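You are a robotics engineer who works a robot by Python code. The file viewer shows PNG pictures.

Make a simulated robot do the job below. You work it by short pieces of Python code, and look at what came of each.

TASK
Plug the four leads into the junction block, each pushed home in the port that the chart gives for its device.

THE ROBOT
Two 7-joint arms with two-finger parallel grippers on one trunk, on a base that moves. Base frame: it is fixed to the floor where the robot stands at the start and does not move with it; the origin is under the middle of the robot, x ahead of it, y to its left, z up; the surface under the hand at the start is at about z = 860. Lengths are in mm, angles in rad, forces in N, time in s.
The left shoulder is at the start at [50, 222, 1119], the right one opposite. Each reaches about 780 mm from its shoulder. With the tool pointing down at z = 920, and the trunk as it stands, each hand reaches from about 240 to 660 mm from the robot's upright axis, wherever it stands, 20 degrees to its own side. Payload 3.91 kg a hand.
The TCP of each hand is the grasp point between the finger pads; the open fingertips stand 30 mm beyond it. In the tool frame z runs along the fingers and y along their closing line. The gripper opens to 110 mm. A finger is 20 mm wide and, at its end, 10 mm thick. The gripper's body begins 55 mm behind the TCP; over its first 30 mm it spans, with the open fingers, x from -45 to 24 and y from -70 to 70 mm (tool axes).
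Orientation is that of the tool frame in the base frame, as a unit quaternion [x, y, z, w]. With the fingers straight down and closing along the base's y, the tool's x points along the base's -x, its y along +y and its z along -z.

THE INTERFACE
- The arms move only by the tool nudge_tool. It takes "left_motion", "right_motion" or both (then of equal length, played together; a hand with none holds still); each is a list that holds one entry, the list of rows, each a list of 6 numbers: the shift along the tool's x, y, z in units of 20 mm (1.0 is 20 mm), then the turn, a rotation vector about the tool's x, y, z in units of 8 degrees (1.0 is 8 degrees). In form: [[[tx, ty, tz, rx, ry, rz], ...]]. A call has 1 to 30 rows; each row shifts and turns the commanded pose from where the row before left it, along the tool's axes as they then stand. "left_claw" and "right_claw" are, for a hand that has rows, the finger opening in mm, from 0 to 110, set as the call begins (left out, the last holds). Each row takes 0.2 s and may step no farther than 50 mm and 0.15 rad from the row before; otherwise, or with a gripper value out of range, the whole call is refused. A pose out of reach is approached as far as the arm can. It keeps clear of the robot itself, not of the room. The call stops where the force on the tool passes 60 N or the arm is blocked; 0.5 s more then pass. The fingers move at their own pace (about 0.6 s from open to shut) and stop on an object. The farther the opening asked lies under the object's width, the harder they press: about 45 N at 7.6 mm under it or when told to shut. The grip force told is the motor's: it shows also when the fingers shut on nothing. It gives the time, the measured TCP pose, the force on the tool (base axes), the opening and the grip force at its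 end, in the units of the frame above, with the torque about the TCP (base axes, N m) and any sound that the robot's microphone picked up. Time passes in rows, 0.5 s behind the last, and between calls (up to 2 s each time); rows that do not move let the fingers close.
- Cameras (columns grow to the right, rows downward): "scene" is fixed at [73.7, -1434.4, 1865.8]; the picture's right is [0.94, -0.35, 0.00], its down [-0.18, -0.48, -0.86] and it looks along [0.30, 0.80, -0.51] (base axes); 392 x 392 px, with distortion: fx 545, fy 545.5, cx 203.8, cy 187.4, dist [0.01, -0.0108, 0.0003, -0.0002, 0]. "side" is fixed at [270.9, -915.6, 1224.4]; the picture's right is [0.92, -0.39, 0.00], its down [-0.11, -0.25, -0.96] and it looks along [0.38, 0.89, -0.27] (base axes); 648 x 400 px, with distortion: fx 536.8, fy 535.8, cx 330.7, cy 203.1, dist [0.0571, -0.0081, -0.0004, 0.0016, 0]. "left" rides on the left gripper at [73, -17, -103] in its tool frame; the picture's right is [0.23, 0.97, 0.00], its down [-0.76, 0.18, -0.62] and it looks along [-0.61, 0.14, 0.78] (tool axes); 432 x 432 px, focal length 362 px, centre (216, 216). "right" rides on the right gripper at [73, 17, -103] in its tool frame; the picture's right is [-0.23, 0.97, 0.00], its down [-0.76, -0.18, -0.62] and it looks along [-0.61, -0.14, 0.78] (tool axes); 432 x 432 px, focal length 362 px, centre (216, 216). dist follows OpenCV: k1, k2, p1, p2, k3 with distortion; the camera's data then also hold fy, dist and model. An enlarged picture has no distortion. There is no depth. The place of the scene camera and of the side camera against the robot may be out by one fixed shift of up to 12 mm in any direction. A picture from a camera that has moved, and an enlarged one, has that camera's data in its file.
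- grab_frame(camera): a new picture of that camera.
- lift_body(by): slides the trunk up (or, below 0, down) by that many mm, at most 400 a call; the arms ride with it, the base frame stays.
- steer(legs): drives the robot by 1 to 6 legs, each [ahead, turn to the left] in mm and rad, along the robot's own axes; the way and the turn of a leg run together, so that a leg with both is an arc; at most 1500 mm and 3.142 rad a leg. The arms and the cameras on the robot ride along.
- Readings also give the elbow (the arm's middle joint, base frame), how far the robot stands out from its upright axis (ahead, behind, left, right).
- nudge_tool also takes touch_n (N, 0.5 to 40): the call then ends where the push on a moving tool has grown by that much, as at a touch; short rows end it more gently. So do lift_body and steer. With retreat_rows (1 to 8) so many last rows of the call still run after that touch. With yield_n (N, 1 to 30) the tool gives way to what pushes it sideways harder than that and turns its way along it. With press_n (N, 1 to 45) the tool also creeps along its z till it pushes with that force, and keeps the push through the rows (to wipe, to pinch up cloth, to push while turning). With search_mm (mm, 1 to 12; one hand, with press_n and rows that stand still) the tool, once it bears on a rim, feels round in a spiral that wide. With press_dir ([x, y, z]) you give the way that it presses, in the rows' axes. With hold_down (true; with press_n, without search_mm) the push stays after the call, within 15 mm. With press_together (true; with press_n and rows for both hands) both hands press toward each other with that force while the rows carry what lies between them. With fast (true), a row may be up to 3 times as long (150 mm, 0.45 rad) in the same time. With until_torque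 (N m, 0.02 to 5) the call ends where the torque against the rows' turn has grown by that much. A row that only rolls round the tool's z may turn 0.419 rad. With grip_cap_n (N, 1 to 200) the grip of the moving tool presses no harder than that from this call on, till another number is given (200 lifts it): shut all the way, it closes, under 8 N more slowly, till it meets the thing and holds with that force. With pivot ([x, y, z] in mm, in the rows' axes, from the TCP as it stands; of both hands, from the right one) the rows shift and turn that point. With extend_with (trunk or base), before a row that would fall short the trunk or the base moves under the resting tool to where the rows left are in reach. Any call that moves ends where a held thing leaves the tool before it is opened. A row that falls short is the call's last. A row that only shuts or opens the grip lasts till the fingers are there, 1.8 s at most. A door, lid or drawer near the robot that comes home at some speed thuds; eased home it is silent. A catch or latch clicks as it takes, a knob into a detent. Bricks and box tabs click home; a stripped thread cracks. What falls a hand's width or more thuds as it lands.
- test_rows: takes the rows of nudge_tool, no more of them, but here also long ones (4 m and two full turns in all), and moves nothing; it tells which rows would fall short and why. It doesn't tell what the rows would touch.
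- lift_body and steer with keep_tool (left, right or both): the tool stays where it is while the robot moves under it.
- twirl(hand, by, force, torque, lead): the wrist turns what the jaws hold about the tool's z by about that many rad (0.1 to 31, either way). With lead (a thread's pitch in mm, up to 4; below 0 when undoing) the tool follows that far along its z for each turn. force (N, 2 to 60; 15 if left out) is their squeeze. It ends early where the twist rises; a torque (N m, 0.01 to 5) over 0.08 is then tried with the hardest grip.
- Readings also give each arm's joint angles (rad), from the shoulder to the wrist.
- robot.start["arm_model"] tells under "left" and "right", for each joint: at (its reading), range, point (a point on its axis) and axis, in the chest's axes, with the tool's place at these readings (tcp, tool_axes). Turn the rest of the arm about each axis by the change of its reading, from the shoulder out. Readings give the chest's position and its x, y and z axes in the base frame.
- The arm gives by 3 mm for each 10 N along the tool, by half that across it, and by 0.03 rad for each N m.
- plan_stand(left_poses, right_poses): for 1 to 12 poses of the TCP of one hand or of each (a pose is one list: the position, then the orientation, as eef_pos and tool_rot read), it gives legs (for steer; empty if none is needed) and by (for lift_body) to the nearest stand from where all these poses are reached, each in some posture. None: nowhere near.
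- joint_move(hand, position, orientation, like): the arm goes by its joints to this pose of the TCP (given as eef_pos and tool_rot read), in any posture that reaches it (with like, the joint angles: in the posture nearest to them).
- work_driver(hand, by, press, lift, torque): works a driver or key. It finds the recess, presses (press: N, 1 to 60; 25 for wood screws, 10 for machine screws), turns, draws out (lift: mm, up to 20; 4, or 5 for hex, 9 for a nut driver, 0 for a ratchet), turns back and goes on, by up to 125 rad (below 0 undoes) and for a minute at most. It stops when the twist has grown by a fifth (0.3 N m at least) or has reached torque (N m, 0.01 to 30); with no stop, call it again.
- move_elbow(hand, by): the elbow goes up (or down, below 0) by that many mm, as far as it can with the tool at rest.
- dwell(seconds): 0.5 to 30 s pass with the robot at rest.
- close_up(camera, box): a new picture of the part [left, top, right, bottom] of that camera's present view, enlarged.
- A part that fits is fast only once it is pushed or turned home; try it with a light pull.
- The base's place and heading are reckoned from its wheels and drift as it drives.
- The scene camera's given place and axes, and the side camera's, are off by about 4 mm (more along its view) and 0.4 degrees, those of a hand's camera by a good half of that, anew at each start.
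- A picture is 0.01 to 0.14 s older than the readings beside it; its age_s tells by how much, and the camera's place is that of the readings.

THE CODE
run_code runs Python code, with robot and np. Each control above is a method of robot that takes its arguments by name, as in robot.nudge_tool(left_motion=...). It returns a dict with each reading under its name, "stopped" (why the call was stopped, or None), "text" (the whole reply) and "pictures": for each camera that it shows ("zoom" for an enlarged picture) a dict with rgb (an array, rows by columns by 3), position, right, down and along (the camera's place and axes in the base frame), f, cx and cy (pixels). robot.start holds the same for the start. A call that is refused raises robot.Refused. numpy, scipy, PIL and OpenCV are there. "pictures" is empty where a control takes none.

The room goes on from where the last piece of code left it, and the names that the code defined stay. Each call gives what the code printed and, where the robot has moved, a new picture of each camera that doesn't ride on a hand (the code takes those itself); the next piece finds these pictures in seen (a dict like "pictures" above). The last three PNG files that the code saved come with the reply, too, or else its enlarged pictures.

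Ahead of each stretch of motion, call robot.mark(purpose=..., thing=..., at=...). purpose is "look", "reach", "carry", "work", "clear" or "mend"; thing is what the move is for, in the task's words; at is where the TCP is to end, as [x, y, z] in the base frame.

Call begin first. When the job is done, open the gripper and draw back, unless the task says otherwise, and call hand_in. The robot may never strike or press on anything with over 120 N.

Request:
begin()

```text
The code runs in /workdir/runs/start0.
time_s: 0.0
left_eef_pos: [396.9, 71.9, 1197.7]
left_tool_rot: [-0.001, 1.0, 0.0, 0.0]
left_contact_force: [-0.2, 0.2, -0.5]
left_moment: [0.0, 0.03, 0.0]
left_finger_gap: 110.1
left_grasp_force: 0.1
left_joint angles: [2.059, 0.363, -1.325, 1.454, -1.122, 2.011, -1.89]
left_elbow: [300.8, 307.1, 1258.0]
right_eef_pos: [287.7, -182.2, 1209.8]
right_tool_rot: [0.0, 1.0, 0.0, 0.0]
right_contact_force: [-0.5, -0.1, -0.1]
right_moment: [0.0, 0.0, 0.03]
right_finger_gap: 109.9
right_grasp_force: 0.1
right_joint angles: [2.285, 0.82, -1.382, 1.915, -0.805, 2.011, -1.819]
right_elbow: [211.9, -424.7, 1264.3]
trunk travel left (down, up): [-361.0, 121.0]
robot x, y, heading: [0.5, -1.0, -0.001]
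stands out: [442.0, 293.0, 378.0, 491.0]
chest position: [0.1, -0.4, 1117.8]
chest axes: [[1.0, 0.0, 0.0], [0.0, 1.0, 0.0], [0.0, 0.0, 1.0]]
at 0 s; pictures: scene, side
```

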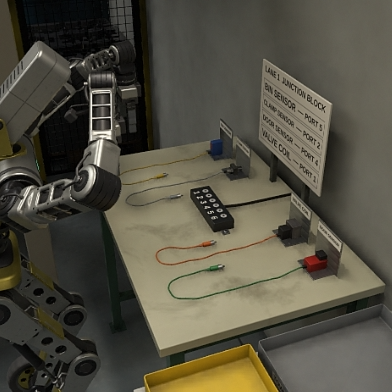

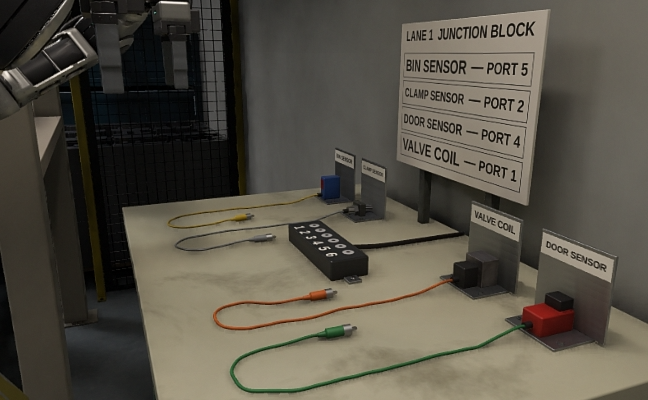

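```python
from PIL import Image
import cv2
print(robot.start.keys())
def save(p,n):
    Image.fromarray(p['rgb']).save(n)
r=robot.close_up(camera='side',box=[270,200,390,300]); save(r['pictures']['zoom'],'a.png'); print(r['text']); print({k:v for k,v in r['pictures']['zoom'].items() if k!='rgb'})
r=robot.grab_frame(camera='left'); save(r['pictures']['left'],'b.png'); print({k:v for k,v in r['pictures']['left'].items() if k!='rgb'})
r=robot.grab_frame(camera='right'); save(r['pictures']['right'],'c.png')
print(robot.start['arm_model'])
```

```text
dict_keys(['stopped', 'text', 'time_s', 'left_eef_pos', 'left_tool_rot', 'left_contact_force', 'left_moment', 'left_finger_gap', 'left_grasp_force', 'left_joint angles', 'left_elbow', 'right_eef_pos', 'right_tool_rot', 'right_contact_force', 'right_moment', 'right_finger_gap', 'right_grasp_force', 'right_joint angles', 'right_elbow', 'trunk travel left (down, up)', 'robot x, y, heading', 'stands out', 'chest position', 'chest axes', 'pictures', 'arm_model'])
3.98 times; it has an f, cx and cy of its own
{'position': array([ 270.9, -915.6, 1224.4]), 'right': array([ 0.9206, -0.3906,  0.    ]), 'down': array([-0.1057, -0.2491, -0.9627]), 'along': array([ 0.376 ,  0.8862, -0.2706]), 'f': 2134.5, 'cx': 326.9, 'cy': 12.3, 'age_s': 0.085}
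{'position': array([ 325.7,   54.9, 1300.6]), 'right': array([-2.295e-01,  9.733e-01, -9.000e-04]), 'down': array([0.7608, 0.1801, 0.6234]), 'along': array([ 0.607 ,  0.1424, -0.7819]), 'f': 362.4, 'cx': 216.0, 'cy': 216.0, 'age_s': 0.108}
{'left': {'at': [2.06036, 0.3639, -1.32488, 1.45386, -1.12225, 2.00992, -1.88984], 'range': [[-1.15192, 2.96706], [-0.40143, 2.56563], [-2.56563, 2.56563], [0.03491, 2.51327], [-2.86234, 2.86234], [-2.00713, 2.00713], [-3.00197, 3.00197]], 'point': [[50.0, 157.8, 0.0], [50.0, 222.2, 0.0], [123.6, 254.0, 39.2], [299.3, 310.0, 138.3], [341.5, 240.1, 185.4], [397.3, 71.9, 268.8], [397.3, 71.9, 213.8]], 'axis': [[0.0, -1.0, 0.0], [-0.4702, 0.0, 0.8825], [-0.8248, -0.3559, -0.4395], [0.5326, -0.2276, -0.8152], [-0.285, 0.8587, -0.4259], [0.9491, 0.315, 0.0001], [-0.0003, 0.0008, 1.0]], 'slides': [False, False, False, False, False, False, False], 'tcp': [397.3, 71.8, 78.8], 'tool_axes': [[-1.0, -0.0014, -0.0003], [-0.0014, 1.0, -0.0008], [0.0003, -0.0008, -1.0]]}, 'right': {'at': [2.28481, 0.81943, -1.38213, 1.9141, -0.80547, 2.00992, -1.81793], 'range': [[-1.15192, 2.96706], [-0.40143, 2.56563], [-2.56563, 2.56563], [0.03491, 2.51327], [-2.86234, 2.86234], [-2.00713, 2.00713], [-3.00197, 3.00197]], 'point': [[50.0, -157.8, 0.0], [50.0, -222.2, 0.0], [96.1, -287.5, 39.9], [211.9, -426.3, 145.3], [244.9, -354.7, 197.0], [288.3, -182.9, 280.4], [288.3, -182.9, 225.4]], 'axis': [[0.0, -1.0, 0.0], [0.6548, 0.0, -0.7558], [0.5159, -0.7308, 0.447], [-0.7468, -0.128, 0.6526], [0.2216, 0.8773, 0.4256], [-0.9696, 0.2449, 0.0001], [0.0, 0.0005, -1.0]], 'slides': [False, False, False, False, False, False, False], 'tcp': [288.3, -182.8, 90.4], 'tool_axes': [[-1.0, 0.0002, 0.0], [0.0002, 1.0, 0.0005], [0.0, 0.0005, -1.0]]}}
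at 0 s; pictures: a.png, b.png, c.png
```

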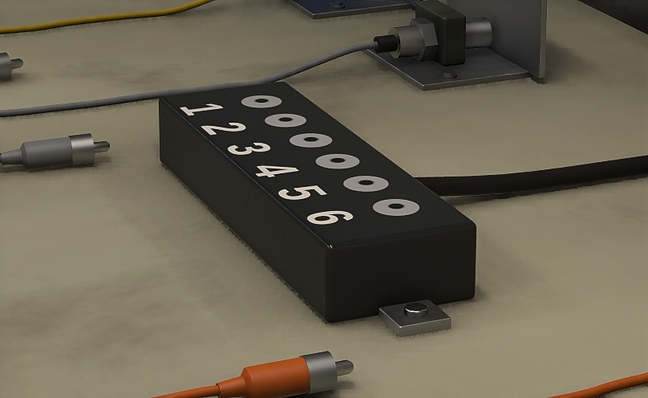

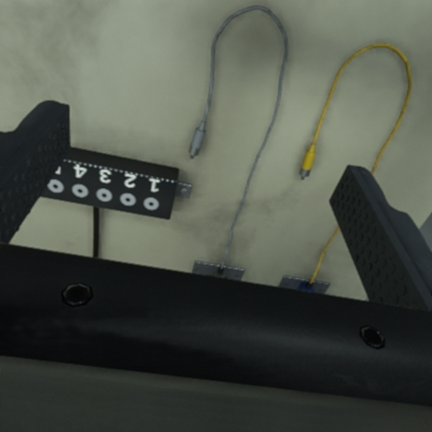

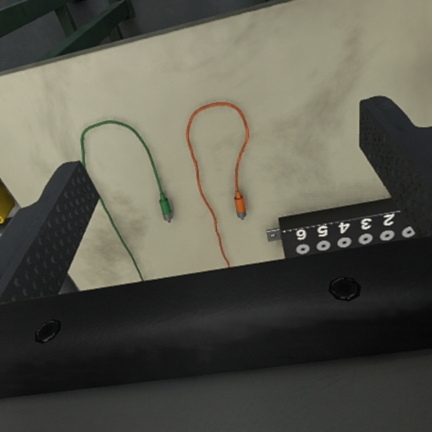

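```python
Z={}
def zoom(cam,box,name=None):
    r=robot.close_up(camera=cam,box=box); p=r['pictures']['zoom']
    if name: Z[name]=p; save(p,name+'.png')
    return p
zoom('side',[300,130,420,230],'lab1');zoom('side',[440,190,630,360],'lab2');zoom('side',[285,275,375,350],'s_plugsR')
```

```text
at 0 s; pictures: lab1.png, lab2.png, s_plugsR.png
```

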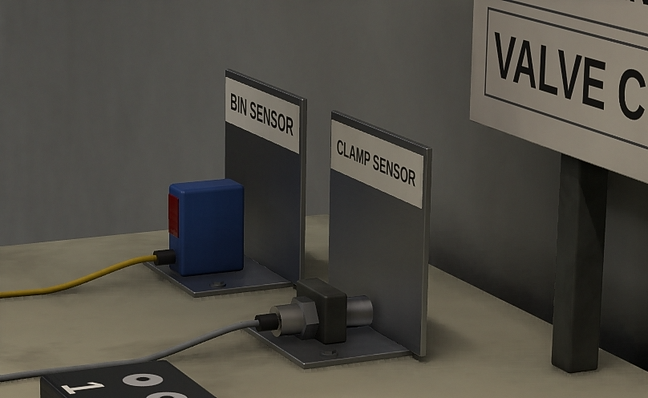

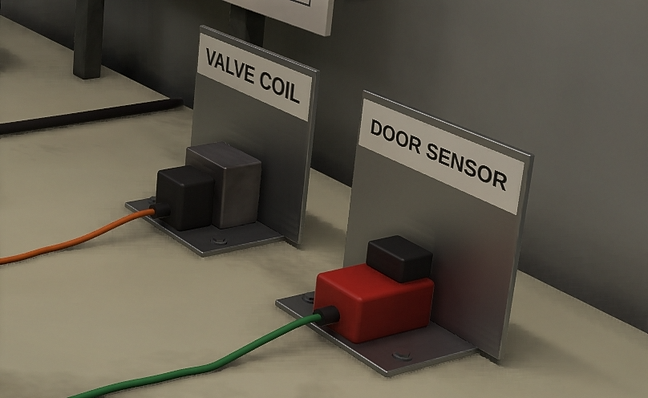

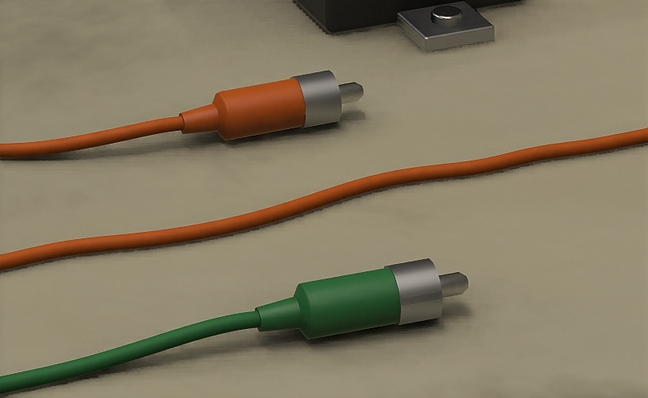

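```python
zoom('left',[165,105,237,177],'l_grey');zoom('left',[272,125,344,197],'l_yel');zoom('left',[40,110,200,270],'l_blk')
```

```text
at 0 s; pictures: l_grey.png, l_yel.png, l_blk.png
```

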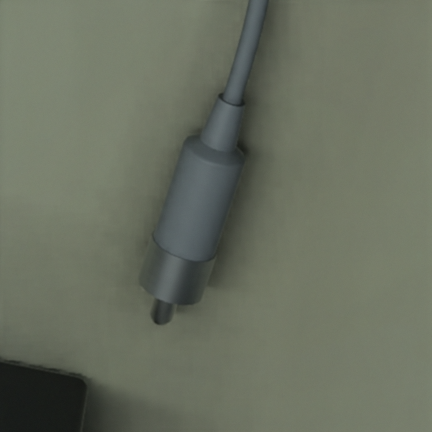

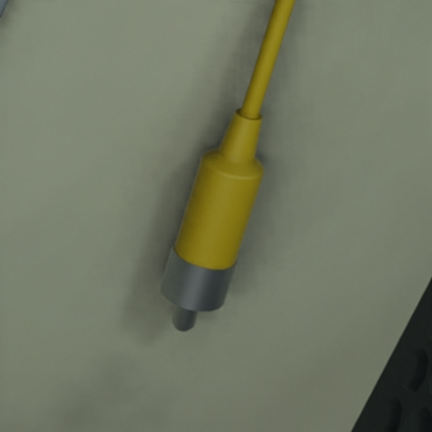

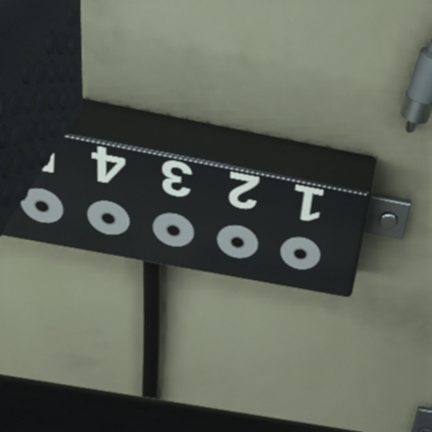

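```python
zoom('right',[130,170,202,242],'r_green');zoom('right',[205,168,277,240],'r_or');zoom('right',[262,160,422,320],'r_blk')
```

```text
at 0 s; pictures: r_green.png, r_or.png, r_blk.png
```

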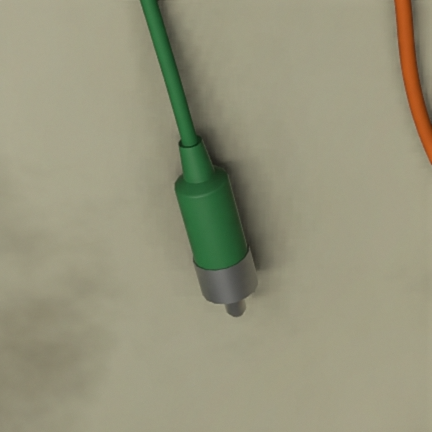

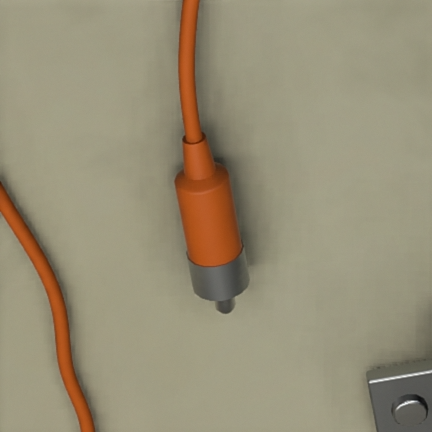

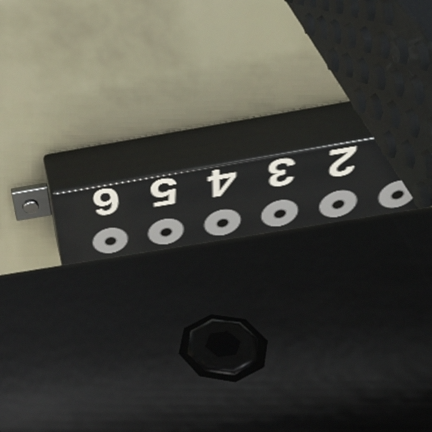

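```python
from scipy.spatial.transform import Rotation as Rot
from scipy import ndimage as ndi
np.set_printoptions(precision=2,suppress=True,linewidth=150)
def ray(p,u,v):
    d=np.array(p['along'])+np.array(p['right'])*(u-p['cx'])/p['f']+np.array(p['down'])*(v-p['cy'])/p.get('fy',p['f'])
    return np.array(p['position'],float),d/np.linalg.norm(d)
def onz(p,u,v,z):
    o,d=ray(p,u,v); return o+d*(z-o[2])/d[2]
def proj(p,X):
    d=np.asarray(X,float)-p['position']; w=d@p['along']
    return np.stack([p['cx']+p['f']*(d@p['right'])/w,p['cy']+p.get('fy',p['f'])*(d@p['down'])/w],-1)
def tri(rays):
    A=np.zeros((3,3));b=np.zeros(3)
    for o,d in rays:
        M=np.eye(3)-np.outer(d,d);A+=M;b+=M@o
    X=np.linalg.solve(A,b)
    return X,[float(np.linalg.norm(np.cross(X-o,d))) for o,d in rays]
def ring(p,u,v,R=30):
    g=p['rgb'].astype(float).mean(2)
    u0,v0=int(u),int(v)
    a,b=max(0,v0-R),max(0,u0-R)
    s=g[a:v0+R,b:u0+R]
    th=(np.percentile(s,90)+np.percentile(s,20))/2
    m=ndi.binary_fill_holes(s>th)
    l,n=ndi.label(m); k=l[v0-a,u0-b]
    yy,xx=np.nonzero(l==k)
    return xx.mean()+b+.5,yy.mean()+a+.5,len(xx)
zoom('side',[280,210,388,277],'s_blk'); zoom('scene',[178,176,244,242],'c_blk');zoom('side',[390,0,560,210],'chart')
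```

```text
at 0 s; pictures: s_blk.png, c_blk.png, chart.png
```

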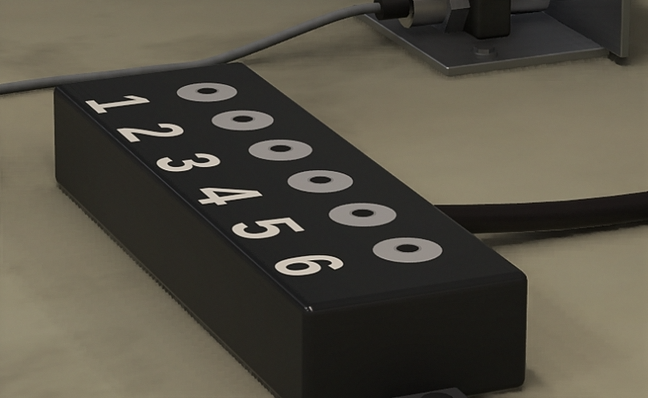

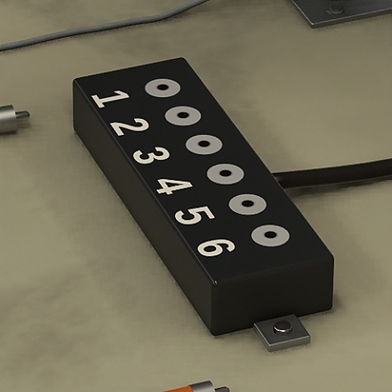

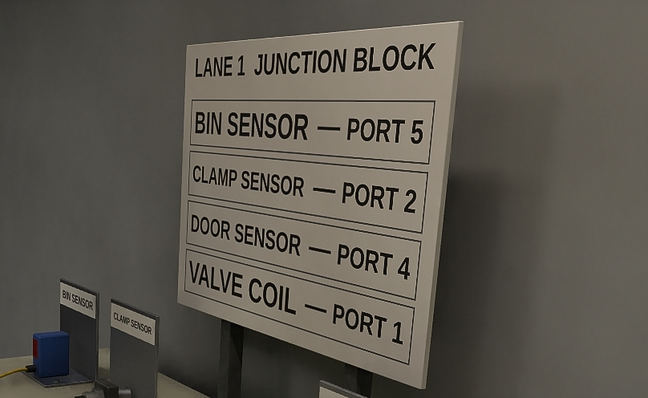

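```python
def hole(p,u,v,R=7):
    g=p['rgb'].astype(float).mean(2)
    for it in range(2):
        u0,v0=int(round(u)),int(round(v))
        RR=R*3
        a,b=max(0,v0-RR),max(0,u0-RR)
        s=g[a:v0+RR,b:u0+RR]
        th=(np.percentile(s,85)+g[v0-1:v0+2,u0-1:u0+2].mean())/2
        l,n=ndi.label(s<th);k=l[v0-a,u0-b]
        yy,xx=np.nonzero(l==k);u,v=xx.mean()+b,yy.mean()+a
    return u+.5,v+.5,len(xx)
P={'s_blk':{1:(207,91),2:(243,119),3:(280,149),4:(320,180),5:(363,213),6:(408,248)},
'c_blk':{1:(162,87),2:(183,115),3:(204,144),4:(226,173),5:(247,204),6:(270,235)},
'l_blk':{1:(300,253),2:(237,241),3:(173,230),4:(108,218),5:(41,205)},
'r_blk':{1:(398,194),2:(338,203),3:(279,213),4:(222,222),5:(166,231),6:(110,241)}}
H={}
for n in P:
    H[n]={k:hole(Z[n],*uv,R=5) for k,uv in P[n].items()}
    print(n,{k:np.round(v,1).tolist() for k,v in H[n].items()})
for k in range(1,7):
    for sel in (['l_blk','r_blk'],['s_blk','c_blk'],list(P)):
        rs=[ray(Z[n],*H[n][k][:2]) for n in sel if k in H[n]]
        if len(rs)>1:
            X,e=tri(rs);print(k,sel,X,np.round(e,1))
zoom('side',[215,200,323,267],'s_plugsL');zoom('scene',[135,155,201,221],'c_plugsL');zoom('scene',[180,225,246,291],'c_plugsR')
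```

```text
s_blk {1: [207.3, 90.9, 96.0], 2: [243.0, 119.0, 102.0], 3: [280.7, 148.6, 116.0], 4: [320.5, 179.9, 117.0], 5: [362.8, 213.1, 136.0], 6: [407.7, 248.3, 142.0]}
c_blk {1: [162.7, 87.2, 55.0], 2: [183.0, 115.1, 58.0], 3: [204.0, 143.9, 58.0], 4: [225.8, 173.2, 63.0], 5: [247.8, 203.6, 67.0], 6: [270.6, 234.7, 70.0]}
l_blk {1: [300.3, 254.0, 95.0], 2: [237.4, 242.3, 97.0], 3: [173.4, 230.7, 104.0], 4: [108.2, 218.6, 106.0], 5: [41.9, 206.4, 107.0]}
r_blk {1: [397.6, 194.9, 74.0], 2: [338.2, 204.5, 74.0], 3: [279.9, 213.9, 71.0], 4: [222.6, 223.0, 69.0], 5: [166.3, 232.1, 69.0], 6: [110.6, 241.2, 68.0]}
1 ['l_blk', 'r_blk'] [633.47  36.82 901.71] [1.7 1.7]
1 ['s_blk', 'c_blk'] [656.97  95.83 871.45] [4.9 4.9]
1 ['s_blk', 'c_blk', 'l_blk', 'r_blk'] [635.52  38.4  899.22] [8.6 9.7 2.7 1.2]
2 ['l_blk', 'r_blk'] [633.9    5.11 901.13] [1.6 1.6]
2 ['s_blk', 'c_blk'] [657.09  62.28 871.38] [5. 5.]
2 ['s_blk', 'c_blk', 'l_blk', 'r_blk'] [635.56   6.41 899.14] [8.6 9.6 2.5 1.3]
3 ['l_blk', 'r_blk'] [634.41 -26.65 900.6 ] [1.7 1.7]
3 ['s_blk', 'c_blk'] [657.09  28.31 871.45] [5.1 5.1]
3 ['s_blk', 'c_blk', 'l_blk', 'r_blk'] [635.68 -25.57 899.01] [8.5 9.4 2.5 1.3]
4 ['l_blk', 'r_blk'] [634.7  -58.44 900.15] [1.7 1.7]
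4 ['s_blk', 'c_blk'] [657.44  -4.91 871.23] [5.2 5.2]
4 ['s_blk', 'c_blk', 'l_blk', 'r_blk'] [635.8  -57.5  898.89] [8.5 9.3 2.4 1.5]
5 ['l_blk', 'r_blk'] [635.01 -90.24 899.83] [1.7 1.7]
5 ['s_blk', 'c_blk'] [657.44 -38.76 871.27] [5.3 5.3]
5 ['s_blk', 'c_blk', 'l_blk', 'r_blk'] [635.91 -89.41 898.76] [8.4 9.2 2.3 1.5]
6 ['s_blk', 'c_blk'] [657.56 -72.33 871.24] [5.5 5.5]
6 ['s_blk', 'c_blk', 'l_blk', 'r_blk'] [ 636.67 -119.61  897.1 ] [7.8 9.4 2.2]
at 0 s; pictures: s_plugsL.png, c_plugsL.png, c_plugsR.png
```

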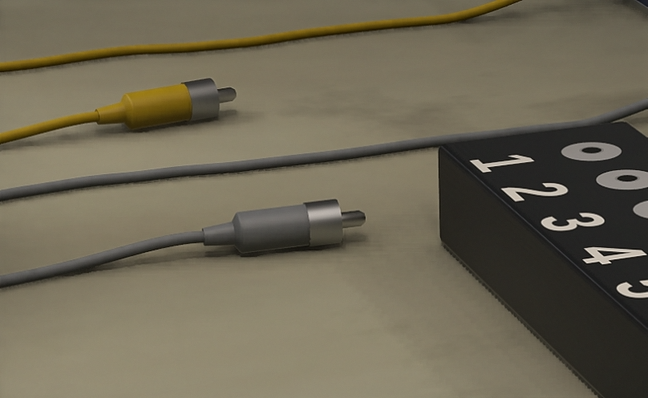

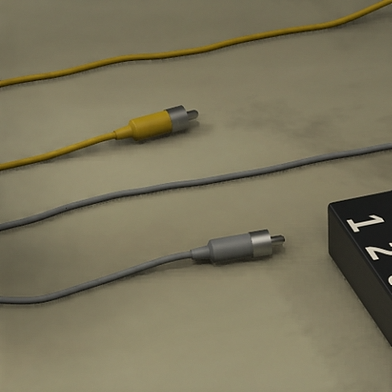

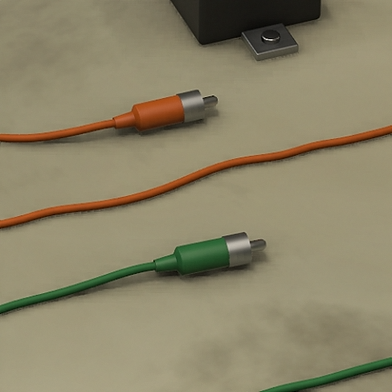

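```python
PL={'grey':{'l_grey':[(160,322),(232,100)],'s_plugsL':[(366,217),(203,237)],'c_plugsL':[(285,238),(192,254)]},
'yel':{'l_yel':[(183,329),(249,115)],'s_plugsL':[(236,93),(97,116)],'c_plugsL':[(198,114),(114,134)]},
'or':{'r_or':[(226,311),(194,139)],'s_plugsR':[(363,90),(181,123)],'c_plugsR':[(217,100),(114,122)]},
'green':{'r_green':[(237,315),(190,143)],'s_plugsR':[(468,281),(257,319)],'c_plugsR':[(267,244),(155,265)]}}
for k,v in PL.items():
    for j,nm in enumerate(['tip','tail']):
        X,e=tri([ray(Z[n],*uv[j]) for n,uv in v.items()]);print(k,nm,X,np.round(e,1),[onz(Z[n],*uv[j],868) for n,uv in v.items()])
for n,pts in {'r_or':[(226,311),(221,289),(216,253),(202,181),(199,165),(194,139),(181,222),(235,212),(191,275),(246,265)],'l_yel':[(183,329),(191,294),(204,253),(231,167),(249,115),(187,210),(247,225)]}.items():
    print(n,np.array([onz(Z[n],*q,868) for q in pts]))
# side view of the green plug
def ony(p,u,v,y):
    o,d=ray(p,u,v); return o+d*(y-o[1])/d[1]
print(np.array([ony(Z['s_plugsR'],*q,-318) for q in [(468,281),(440,287),(393,296),(303,311),(295,313),(257,319),(345,274),(352,332),(408,261),(416,322),(452,274),(455,295)]]))
L0=robot.grab_frame(camera='left')['pictures']['left'];R0=robot.grab_frame(camera='right')['pictures']['right']
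cab={'grey':(L0,[(204,121),(211,90),(213,50),(222,26),(240,11),(262,8),(280,25),(286,50),(278,100),(262,145),(243,200),(231,235),(224,268)]),
'yel':(L0,[(313,144),(322,115),(337,75),(355,53),(380,45),(402,55),(410,80),(400,120),(378,160),(335,235),(321,255),(311,283)]),
'or':(R0,[(237,191),(238,165),(247,138),(243,115),(223,103),(198,109),(188,130),(197,175),(214,215),(229,266)]),
'green':(R0,[(162,194),(152,160),(135,132),(108,121),(86,129),(82,155),(100,200),(125,245),(142,279)])}
for k,(p,pts) in cab.items():
    X=np.array([onz(p,*q,862) for q in pts]);print(k,np.round(X[:,:2]).tolist(),np.linalg.norm(np.diff(X,axis=0),axis=1).sum())
S0=robot.start['pictures']['side'];C0=robot.start['pictures']['scene']
for nm,a,b in [('chart TL',(402,24),(263,58)),('chart TR',(549,10),(331,103)),('chart BL',(397,160),(258,138)),('chart BR',(528,205),(320,196)),('valve gland',(451,280),(277,235)),('door gland',(525,325),(303,266)),('valve card TL',(471,201),(292,192)),('clamp gland',(346,211),(223,172)),('clamp card TR',(386,167),(250,150))]:
    print(nm,tri([ray(S0,*a),ray(C0,*b)]))
print(onz(S0,451,280,875),onz(S0,525,325,875))
```

```text
grey tip [569.32  80.82 871.3 ] [2.5 8.8 9.9] [array([572.37,  78.76, 868.  ]), array([568.26,  65.41, 868.  ]), array([571.07, 102.78, 868.  ])]
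grey tail [514.13  85.64 869.97] [2.8 8.3 9.5] [array([516.66,  83.49, 868.  ]), array([512.3,  67.3, 868. ]), array([514.74, 104.94, 868.  ])]
yel tip [566.63 239.24 870.67] [ 3.1  8.1 10.1] [array([569.73, 237.68, 868.  ]), array([565.59, 222.12, 868.  ]), array([567.22, 261.67, 868.  ])]
yel tail [511.1  232.94 870.39] [ 3.5  8.4 10.7] [array([514.11, 230.94, 868.  ]), array([510.1 , 213.87, 868.  ]), array([511.04, 255.87, 868.  ])]
or tip [ 578.94 -204.9   868.66] [2.  7.8 8.9] [array([ 578.06, -206.58,  868.  ]), array([ 577.55, -219.11,  868.  ]), array([ 580.43, -190.23,  868.  ])]
or tail [ 523.4  -202.56  867.65] [2.  7.6 8.8] [array([ 522.  , -204.26,  868.  ]), array([ 521.51, -218.89,  868.  ]), array([ 524.43, -189.24,  868.  ])]
green tip [ 558.11 -320.03  868.82] [1.9 7.5 8.4] [array([ 556.98, -321.37,  868.  ]), array([ 556.95, -332.04,  868.  ]), array([ 560.23, -306.59,  868.  ])]
green tail [ 502.57 -314.65  867.75] [1.8 7.5 8.4] [array([ 501.02, -315.82,  868.  ]), array([ 501.01, -328.83,  868.  ]), array([ 503.96, -302.4 ,  868.  ])]
r_or [[ 578.06 -206.58  868.  ]
 [ 570.44 -206.5   868.  ]
 [ 558.43 -205.57  868.  ]
 [ 535.08 -204.76  868.  ]
 [ 530.05 -204.56  868.  ]
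 [ 522.   -204.26  868.  ]
 [ 546.54 -212.44  868.  ]
 [ 546.54 -198.4   868.  ]
 [ 564.07 -213.27  868.  ]
 [ 564.07 -198.7   868.  ]]
l_yel [[569.73 237.68 868.  ]
 [560.24 235.88 868.  ]
 [549.2  234.63 868.  ]
 [527.02 232.06 868.  ]
 [514.11 230.94 868.  ]
 [539.54 226.61 868.  ]
 [540.05 241.35 868.  ]]
[[ 563.83 -318.    859.43]
 [ 555.84 -318.    859.43]
 [ 542.59 -318.    859.73]
 [ 517.72 -318.    860.92]
 [ 515.54 -318.    860.84]
 [ 505.26 -318.    861.42]
 [ 529.23 -318.    868.82]
 [ 531.2  -318.    852.  ]
 [ 546.72 -318.    868.76]
 [ 549.13 -318.    850.87]
 [ 559.22 -318.    862.42]
 [ 560.15 -318.    856.2 ]]
grey [[518.0, 84.0], [478.0, 84.0], [433.0, 76.0], [407.0, 80.0], [388.0, 95.0], [380.0, 117.0], [391.0, 142.0], [414.0, 157.0], [471.0, 167.0], [534.0, 167.0], [627.0, 167.0], [699.0, 167.0], [776.0, 175.0]] 577.5946598048453
yel [[517.0, 233.0], [476.0, 228.0], [426.0, 225.0], [399.0, 234.0], [384.0, 258.0], [388.0, 288.0], [411.0, 312.0], [459.0, 327.0], [519.0, 329.0], [660.0, 331.0], [707.0, 327.0], [778.0, 338.0]] 580.9536271882407
or [[526.0, -205.0], [482.0, -195.0], [443.0, -175.0], [409.0, -175.0], [388.0, -196.0], [388.0, -230.0], [413.0, -250.0], [485.0, -257.0], [563.0, -250.0], [682.0, -250.0]] 488.1523363252885
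green [[505.0, -317.0], [446.0, -313.0], [400.0, -321.0], [377.0, -350.0], [381.0, -383.0], [416.0, -406.0], [494.0, -414.0], [592.0, -412.0], [680.0, -414.0]] 482.4779992953693
chart TL (array([ 907.98,  196.77, 1287.6 ]), [8.588303104951061, 8.588303104951262])
chart TR (array([ 902.28, -246.16, 1290.05]), [11.148284244537468, 11.148284244537251])
chart BL (array([920.69, 222.86, 971.29]), [9.963927243818844, 9.963927243818546])
chart BR (array([ 909.17, -238.72,  981.7 ]), [10.66871582002252, 10.668715820022772])
valve gland (array([ 780.63, -217.86,  856.34]), [7.871006703981941, 7.871006703982022])
door gland (array([ 767.11, -404.44,  872.69]), [11.22145836357602, 11.221458363575877])
valve card TL (array([ 845.51, -173.92,  976.22]), [6.960067088228618, 6.960067088228866])
clamp gland (array([779.57, 216.37, 857.37]), [10.838907519786583, 10.83890751978665])
clamp card TR (array([846.53, 138.84, 975.21]), [7.589009901674898, 7.5890099016747135])
[ 755.67 -263.49  875.  ] [ 759.84 -424.53  875.  ]
at 0 s; pictures: none, as the robot has not moved
```

```python
zoom('side',[60,0,240,112],'s_fing');zoom('left',[310,150,418,258],'l_fing');zoom('scene',[60,30,170,140],'c_hand')
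AM=robot.start['arm_model']
def fk(side,q,chest=np.array([0.1,-0.4,1118.8])):
    m=AM[side];R=np.eye(3);t=np.zeros(3);pts=[]
    for i in range(7):
        a=np.array(m['axis'][i]);p=np.array(m['point'][i])
        pts.append(R@p+t+chest)
        Ri=Rot.from_rotvec(a/np.linalg.norm(a)*(q[i]-m['at'][i])).as_matrix()
        t=t+R@(p-Ri@p);R=R@Ri
    return R@np.array(m['tcp'])+t+chest,R@np.array(m['tool_axes']).T,np.array(pts)
print(fk('left',robot.start['left_joint angles']))
print(robot.start['text'])
```

```text
(array([ 397.27,   71.28, 1197.02]), array([[-1., -0., -0.],
       [-0.,  1.,  0.],
       [ 0.,  0., -1.]]), array([[  50.1 ,  157.4 , 1118.8 ],
       [  50.1 ,  221.8 , 1118.8 ],
       [ 123.78,  253.52, 1157.91],
       [ 299.66,  309.34, 1256.8 ],
       [ 341.86,  239.38, 1303.8 ],
       [ 397.63,   71.08, 1387.02],
       [ 397.53,   71.17, 1332.02]]))
time_s: 0.0
left_eef_pos: [396.9, 71.9, 1197.7]
left_tool_rot: [-0.001, 1.0, 0.0, 0.0]
left_contact_force: [-0.2, 0.2, -0.5]
left_moment: [0.0, 0.03, 0.0]
left_finger_gap: 110.1
left_grasp_force: 0.1
left_joint angles: [2.059, 0.363, -1.325, 1.454, -1.122, 2.011, -1.89]
left_elbow: [300.8, 307.1, 1258.0]
right_eef_pos: [287.7, -182.2, 1209.8]
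right_tool_rot: [0.0, 1.0, 0.0, 0.0]
right_contact_force: [-0.5, -0.1, -0.1]
right_moment: [0.0, 0.0, 0.03]
right_finger_gap: 109.9
right_grasp_force: 0.1
right_joint angles: [2.285, 0.82, -1.382, 1.915, -0.805, 2.011, -1.819]
right_elbow: [211.9, -424.7, 1264.3]
trunk travel left (down, up): [-361.0, 121.0]
robot x, y, heading: [0.5, -1.0, -0.001]
stands out: [442.0, 293.0, 378.0, 491.0]
chest position: [0.1, -0.4, 1117.8]
chest axes: [[1.0, 0.0, 0.0], [0.0, 1.0, 0.0], [0.0, 0.0, 1.0]]
at 0 s; pictures: s_fing.png, l_fing.png, c_hand.png
```

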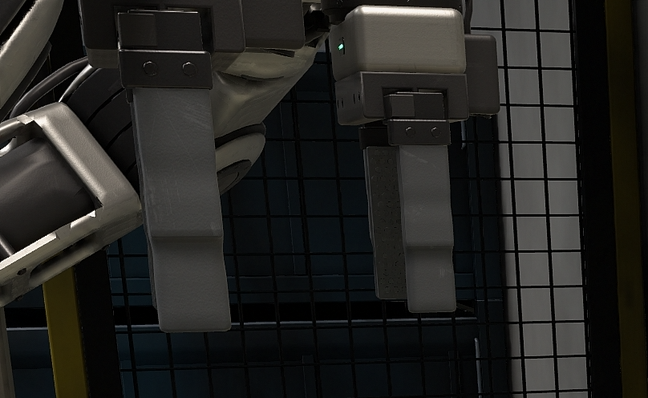

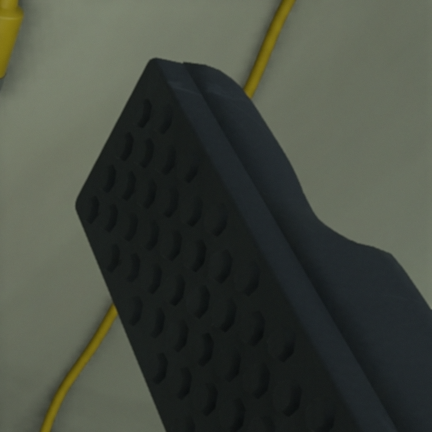

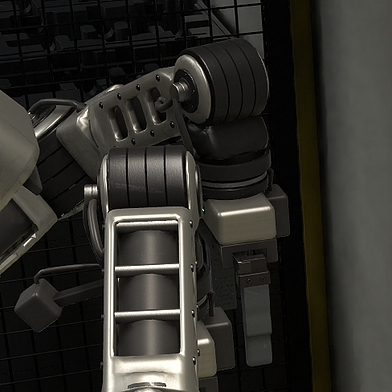

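```python
from scipy.optimize import least_squares
from scipy.spatial.transform import Slerp
st=robot.start
def pose(side,s=None):
    s=s or st
    return np.array(s[side+'_eef_pos'],float),Rot.from_quat(s[side+'_tool_rot']).as_matrix()
p,R=pose('left')
for uv in [(152,57),(75,206)]:
    o,d=ray(Z['l_fing'],*uv);o=R.T@(o-p);d=R.T@d;print(o+d*(55-o[1])/d[1], o+d*(30-o[2])/d[2])
Rz=lambda a:Rot.from_euler('z',a,degrees=True).as_matrix()
Ry=lambda a:Rot.from_euler('y',a,degrees=True).as_matrix()
RD=np.diag([-1.,1,-1])
def ori(yaw,tilt,roll=0): return Rz(yaw)@Ry(-tilt)@RD@Rz(roll)
print(ori(0,45))
def ik(side,p,R,q0,w=1.0):
    lo,hi=np.array(AM[side]['range']).T
    q0=np.clip(q0,lo+1e-3,hi-1e-3)
    def f(q):
        pp,RR,_=fk(side,q)
        return np.r_[pp-p,300*Rot.from_matrix(RR@R.T).as_rotvec(),w*(q-q0)]
    s=least_squares(f,q0,bounds=(lo,hi));return s.x,np.linalg.norm(s.fun[:6])
def rows_of(p0,R0,poses):
    out=[]
    for p1,R1 in poses:
        out.append(np.r_[R0.T@(p1-p0)/20,Rot.from_matrix(R0.T@R1).as_rotvec()/np.radians(8)].tolist());p0,R0=p1,R1
    return out
def sim(side,keys,q=None,n=8):
    q=np.array(st[side+'_joint angles']) if q is None else q
    for a,b in zip(keys[:-1],keys[1:]):
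        a=np.array(a,float);b=np.array(b,float);em=0
        for s in np.linspace(0,1,n+1)[1:]:
            k=a+(b-a)*s;q,e=ik(side,k[:3],ori(*k[3:]),q);em=max(em,e)
        print(b,q,round(em,1),fk(side,q)[2][3])
for sg in (1,-1):
    sim('left',[(397,72,1198,0,0,0),(524,83,890,-5,45,0),(524,83,960,-5,45,0),(615,6,935,-5,45,180*sg)])
    sim('right',[(288,-182,1210,0,0,0),(532,-204,890,-2,45,0),(532,-204,960,-2,45,0),(615,38,935,0,45,180*sg)])
```

```text
[ 7.73 55.   30.2 ] [ 7.82 54.89 30.  ]
[-11.98  55.    29.82] [-12.09  55.1   30.  ]
[[-0.71  0.    0.71]
 [ 0.    1.    0.  ]
 [-0.71  0.   -0.71]]
[524.  83. 890.  -5.  45.   0.] [ 1.48  0.56 -1.79  1.89 -2.54  1.2  -1.62] 0.0 [ 310.85  364.04 1091.18]
[524.  83. 960.  -5.  45.   0.] [ 1.62  0.59 -1.7   1.94 -2.36  1.27 -1.71] 0.0 [ 309.03  369.67 1127.62]
[615.   6. 935.  -5.  45. 180.] [ 2.59 -0.4  -2.57  2.07 -2.59  0.59 -3.  ] 201.6 [ 205.39   95.52 1339.99]
[ 532. -204.  890.   -2.   45.    0.] [ 1.52  0.87 -1.84  1.95 -2.53  1.08 -1.68] 0.0 [ 255.93 -437.96 1103.53]
[ 532. -204.  960.   -2.   45.    0.] [ 1.67  0.9  -1.77  2.   -2.34  1.16 -1.79] 0.0 [ 249.59 -443.83 1134.31]
[615.  38. 935.   0.  45. 180.] [ 1.15 -0.03 -1.09  1.2  -2.83  1.41  1.01] 0.0 [ 324.98 -196.61 1005.91]
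[524.  83. 890.  -5.  45.   0.] [ 1.48  0.56 -1.79  1.89 -2.54  1.2  -1.62] 0.0 [ 310.85  364.04 1091.18]
[524.  83. 960.  -5.  45.   0.] [ 1.62  0.59 -1.7   1.94 -2.36  1.27 -1.71] 0.0 [ 309.03  369.67 1127.62]
[ 615.    6.  935.   -5.   45. -180.] [ 1.05  0.1  -0.95  1.37 -2.83  1.4   0.83] 0.0 [313.74 235.16 979.87]
[ 532. -204.  890.   -2.   45.    0.] [ 1.52  0.87 -1.84  1.95 -2.53  1.08 -1.68] 0.0 [ 255.93 -437.96 1103.53]
[ 532. -204.  960.   -2.   45.    0.] [ 1.67  0.9  -1.77  2.   -2.34  1.16 -1.79] 0.0 [ 249.59 -443.83 1134.31]
[ 615.   38.  935.    0.   45. -180.] [ 2.51 -0.4  -2.57  1.98 -2.56  0.59 -3.  ] 194.9 [ 222.31  -96.24 1327.03]
at 0 s; pictures: none, as the robot has not moved
```

```python
a=zoom('left',[0,90,108,198],'l_f1');b=Z['l_fing'];c=zoom('right',[0,140,108,248],'r_f1');d=zoom('right',[324,70,432,178],'r_f2')
def gam(im,g=0.5): return (255*(im/255.)**g).astype(np.uint8)
ims=[]
for pic,side in ((a,'left'),(b,'left'),(c,'right'),(d,'right')):
    p,R=pose(side);im=gam(pic['rgb']).copy()
    for sx in (-10,10):
        for sy in (-55,55):
            for zz in (30,20,10,0,-10,-20):
                uv=proj(pic,p+R@np.array([sx,sy,zz]))
                if 0<uv[0]<432 and 0<uv[1]<432:
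                    cv2.circle(im,tuple(int(x) for x in uv),2,(255,0,0),-1)
                    if zz==30: print(side,sx,sy,uv)
    ims.append(im)
Image.fromarray(np.vstack([np.hstack(ims[:2]),np.hstack(ims[2:])])).save('m.png')
```

```text
left -10 -55 [319.82 231.17]
left 10 -55 [319.73  44.15]
left -10 55 [ 81.85 191.38]
left 10 55 [162.23  39.64]
right -10 -55 [413.85 232.37]
right 10 -55 [335.41  82.69]
right -10 55 [106.36 316.22]
right 10 55 [105.92 132.34]
at 0 s; pictures: r_f1.png, r_f2.png, m.png
```

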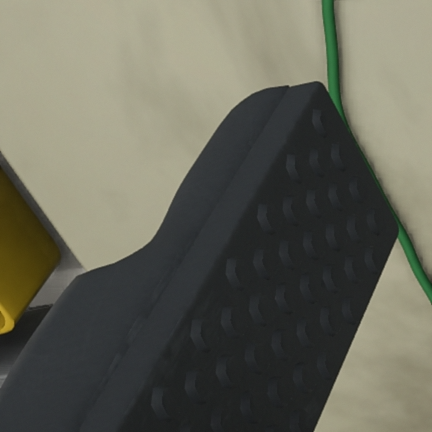

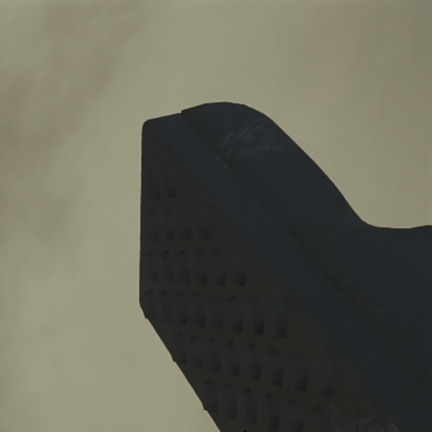

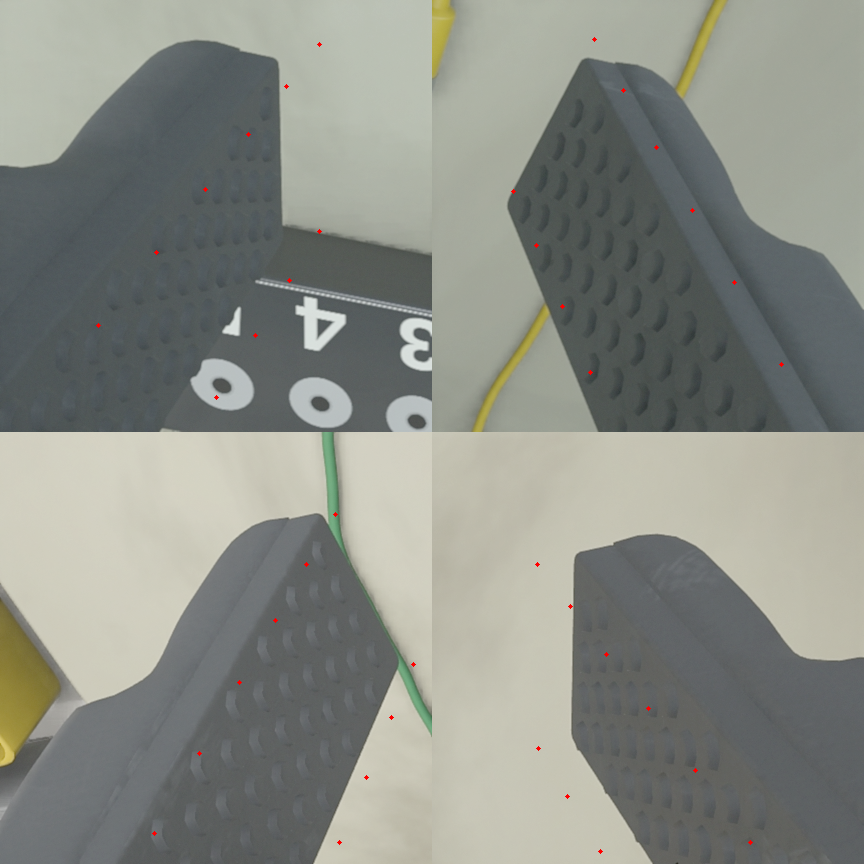

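```python
Z['l_f1']['st']=Z['l_fing']['st']=Z['r_f1']['st']=Z['r_f2']['st']=Z['s_fing']['st']=robot.start
CAM={'l':'left','r':'right','s':'side','c':'scene'}
OBS=[]  # (picture name, point key, uv, sigma px)
for n in H:
    for k,v in H[n].items(): OBS.append((n,('port',k),v[:2],0.7))
for k,v in PL.items():
    for n,uv in v.items():
        OBS.append((n,('plug',k,0),uv[0],3));OBS.append((n,('plug',k,1),uv[1],2))
for n,side,sx,sy,uv in [('l_f1','left',1,-1,(278,58)),('l_f1','left',-1,-1,(283,241)),('l_fing','left',1,1,(153,56)),('l_fing','left',-1,1,(74,206)),('r_f1','right',1,-1,(321,80)),('r_f1','right',-1,-1,(399,230)),('r_f2','right',1,1,(143,121)),('r_f2','right',-1,1,(139,305))]:
    OBS.append((n,('fing',side,sx,sy),uv,2))
PAR={}
def addp(k,v,s): PAR[k]=[np.array(v,float),np.array(s,float)*np.ones(len(v)),np.array(v,float)]
for c in ('left','right'): addp(c,[0]*6,[1.5]*3+[.003]*3)
for c in ('side','scene'): addp(c,[0]*6,[3,3,5]+[.005]*3)
addp('shift',[0]*3,6);addp('blk',[636,38,895,0,32],[10,10,10,.05,.3]);addp('fing',[10,0,30],[.5,2,2]);addp('geo',[868,56],[3,2])
for k,v in {'grey':(570,80,-.08),'yel':(567,239,.11),'or':(579,-205,-.04),'green':(558,-320,-.1)}.items(): addp(k,v,[10,10,.2])
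def cal(p,cam,V=None):
    V=V or {k:v[2] for k,v in PAR.items()}
    M=np.array([p['right'],p['down'],p['along']]).T;e=V[cam]
    pos=p['position']+M@e[:3]+(V['shift'] if cam in('side','scene') else 0)
    M=M@Rot.from_rotvec(e[3:]).as_matrix()
    q=dict(p);q.update(position=pos,right=M[:,0],down=M[:,1],along=M[:,2]);return q
def point(key,V=None,pic=None):
    V=V or {k:v[2] for k,v in PAR.items()}
    if key[0]=='port':
        b=V['blk'];return b[:3]+(key[1]-1)*b[4]*np.array([np.sin(b[3]),-np.cos(b[3]),0])
    if key[0]=='plug':
        b=V[key[1]];return np.r_[b[:2],V['geo'][0]]-key[2]*V['geo'][1]*np.array([np.cos(b[2]),np.sin(b[2]),0])
    if key[0]=='fing':
        p,R=pose(key[1],pic['st']);f=V['fing'];return p+R@np.array([key[2]*f[0],key[3]*(pic['st'][key[1]+'_finger_gap']/2+f[1]),f[2]])
    if key[0]=='held':
        p,R=pose(key[1],pic['st']);return p+R@V[key[2]]
    return V[key[1]]
def ba(verbose=True):
    ks=list(PAR);ix=np.cumsum([0]+[len(PAR[k][0]) for k in ks])
    def un(x): return {k:PAR[k][0]+PAR[k][1]*x[ix[i]:ix[i+1]] for i,k in enumerate(ks)}
    def f(x):
        V=un(x);r=[x];C={}
        for n,key,uv,s in OBS:
            if n not in C: C[n]=cal(Z[n],CAM[n[0]],V)
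            r.append((proj(C[n],point(key,V,Z[n]))-uv)/s)
        return np.concatenate(r)
    s=least_squares(f,np.concatenate([(PAR[k][2]-PAR[k][0])/PAR[k][1] for k in ks]));V=un(s.x)
    sd=np.sqrt(np.diag(np.linalg.inv(s.jac.T@s.jac)))
    for i,k in enumerate(ks):
        PAR[k][2]=V[k]
        if verbose: print(k,np.array2string(V[k],precision=3),'+-',np.array2string(sd[ix[i]:ix[i+1]]*PAR[k][1],precision=3))
    res=s.fun[ix[-1]:].reshape(-1,2);print('rms',np.sqrt((res**2).mean()),[(o[0],o[1],np.round(r,1).tolist()) for o,r in zip(OBS,res) if np.abs(r).max()>2.5])
ba()
def prof(n,ramp=4):
    v=np.minimum(1,np.minimum(np.arange(n)+.7,n-np.arange(n)-.3)/ramp);return np.cumsum(v)/v.sum()
def bez(pts,s):
    pts=[np.array(p,float) for p in pts]
    while len(pts)>1: pts=[a+(b-a)*s for a,b in zip(pts[:-1],pts[1:])]
    return pts[0]
def grasp_pose(k,back=32,zc=None):
    b=PAR[k][2];yaw=np.degrees(b[2]);R=ori(yaw,45,180)
    c=point(('plug',k,0))-back*np.array([np.cos(b[2]),np.sin(b[2]),0])
    if zc is not None: c[2]=zc
    return c-R@np.array([-5,0,25]),yaw
g,yaw=grasp_pose('grey');print(g,yaw)
p0,R0_=pose('left');pre=g+[0,0,45]
poses=[(bez([p0,pre+[-20,0,110],pre],s),ori(yaw*s,45*s,-180*s)) for s in prof(27)]
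rows=rows_of(p0,R0_,poses);print(np.abs(rows).max(0),np.linalg.norm(np.array(rows)[:,3:],axis=1).max()*np.radians(8))
print(robot.test_rows(left_motion=[rows])['text'])
```

```text
left [ 2.143 -0.686 -1.273  0.002  0.001  0.001] +- [0.396 0.748 0.981 0.002 0.002 0.001]
right [-0.803  0.444  1.649 -0.001  0.    -0.002] +- [0.337 0.734 0.975 0.002 0.002 0.001]
side [-0.619 -1.926  2.769  0.    -0.001  0.001] +- [2.461 2.552 3.497 0.002 0.002 0.003]
scene [ 0.196  1.517 -2.095 -0.006  0.004  0.003] +- [2.653 2.689 4.127 0.002 0.002 0.003]
shift [-1.231  0.801  2.684] +- [3.185 4.033 3.479]
blk [636.728  38.081 896.655   0.001  32.1  ] +- [1.584 0.782 1.628 0.002 0.109]
fing [ 9.883  1.792 29.448] +- [0.122 0.567 1.391]
geo [867.735  56.075] +- [1.714 0.404]
grey [570.165  80.973  -0.082] +- [1.471 1.004 0.014]
yel [567.437 239.964   0.119] +- [1.496 1.441 0.014]
or [ 579.531 -207.191   -0.034] +- [1.54  1.047 0.014]
green [ 558.652 -321.786   -0.088] +- [1.512 1.256 0.014]
rms 0.24391936599687986 []
[524.18  84.73 888.95] -4.674510935228636
[0.38 0.13 0.67 0.24 0.23 0.94] 0.1358031263780202
every row is in reach
at 0 s; pictures: scene, side
```

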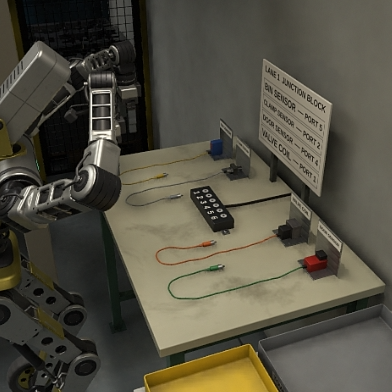

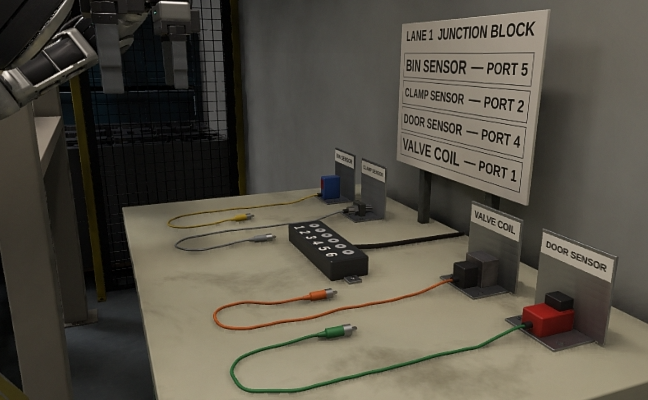

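```python
CMD={}
def go(side,poses,claw=None,start=None,show=True,**kw):
    global st
    p0,R0=start or CMD.get(side) or pose(side)
    rows=rows_of(p0,R0,poses)
    a={side+'_motion':[rows]}
    if claw is not None: a[side+'_claw']=claw
    r=robot.nudge_tool(**a,**kw);st=r
    p,R=pose(side)
    CMD[side]=poses[-1] if not (r['stopped'] or 'press_n' in kw) else None
    if show:
        print('\n'.join(l for l in r['text'].split('\n') if not l.startswith(('right' if side=='left' else 'left','stands','chest axes','trunk'))))
        print('stopped',r['stopped'],'err',p-poses[-1][0],np.degrees(Rot.from_matrix(R@poses[-1][1].T).as_rotvec()))
    return r
def look(cam,X,name,zf=6):
    full=robot.grab_frame(camera=cam)['pictures'][cam];h,w=full['rgb'].shape[:2]
    u,v=proj(cal(full,cam),X);bw,bh=w/zf,h/zf
    l=int(np.clip(u-bw/2,0,w-bw));t=int(np.clip(v-bh/2,0,h-bh))
    p=zoom(cam,[l,t,l+int(round(bw)),min(h,t+int(round(bh)))],name);p['st']=st;return p
robot.mark(purpose='reach',thing='plug of the clamp sensor lead (grey)',at=g.tolist())
r=go('left',poses,claw=32)
print(r['pictures'].keys())
look('left',[580,60,880],'l1',2.5);look('left',[545,83,868],'l2',5);look('side',[545,83,900],'s1',6)
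```

```text
time_s: 5.8
left_eef_pos: [525.9, 85.6, 934.4]
left_tool_rot: [0.922, -0.036, 0.384, 0.016]
left_contact_force: [0.1, -0.3, 0.3]
left_moment: [0.0, 0.03, 0.01]
left_finger_gap: 31.7
left_grasp_force: 0.1
left_joint angles: [1.705, 0.55, -1.897, 1.929, -2.381, 1.168, 1.573]
left_elbow: [308.5, 362.5, 1146.9]
left joints allow a turn about the tool's z of: [5.061, -2.094]
robot x, y, heading: [0.5, -1.0, -0.001]
chest position: [0.6, 0.1, 1117.6]
stopped None err [1.72 0.87 0.45] [-0.12 -0.22  0.16]
dict_keys([])
at 6 s; pictures: scene, side, l1.png, l2.png, s1.png
```

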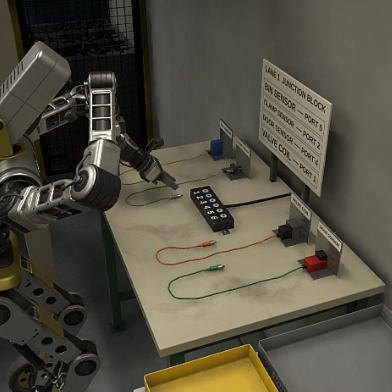

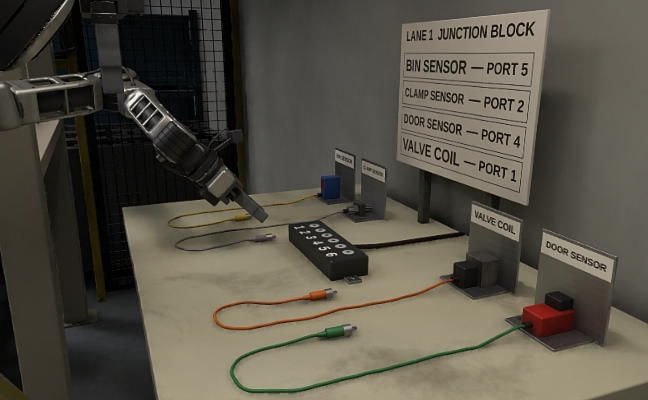

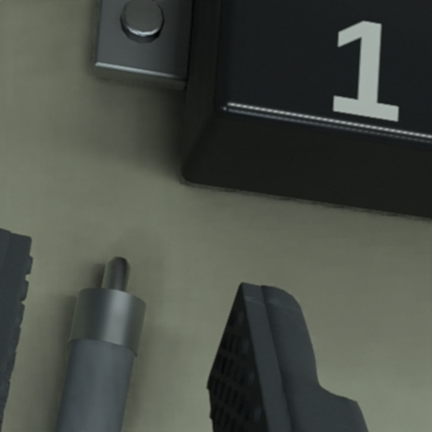

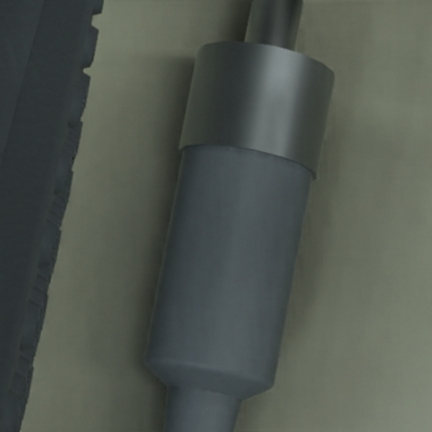

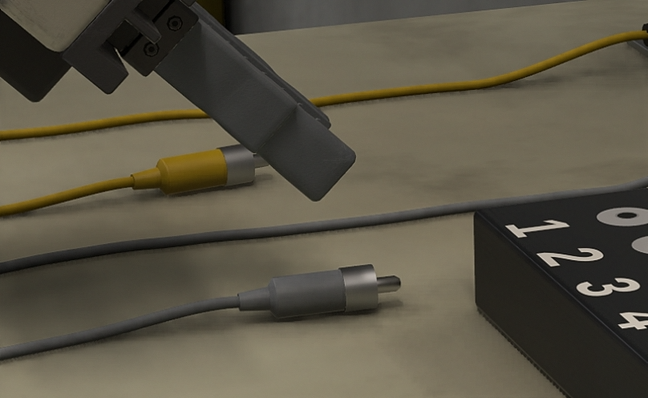

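```python
look('left',[542,83,868],'l3',2.7)
f=robot.grab_frame(camera='left')['pictures']['left'];Z['l4']=f;f['st']=st
def overlay(n,pts,out,scale=2,g=0.7):
    pic=cal(Z[n],CAM[n[0]]);im=cv2.resize(gam(Z[n]['rgb'],g),None,fx=scale,fy=scale,interpolation=cv2.INTER_CUBIC)
    for X in pts:
        uv=proj(pic,X)*scale
        if np.abs(uv).max()<5000: cv2.circle(im,(int(uv[0]),int(uv[1])),2,(255,0,0),-1)
    Image.fromarray(im).save(out)
def fpts(side,extra=0):
    p,R=pose(side);f=PAR['fing'][2]
    return [p+R@np.array([sx*f[0],sy*(st[side+'_finger_gap']/2+f[1]+extra),f[2]]) for sx in(1,-1) for sy in (1,-1)]
pts=[point(('plug','grey',0)),point(('plug','grey',1))]+fpts('left')+[point(('port',k)) for k in range(1,7)]
overlay('l3',pts,'o1.png');overlay('l4',pts,'o2.png');overlay('s1',pts+fpts('left',8),'o3.png')
```

```text
at 6 s; pictures: o1.png, o2.png, o3.png
```

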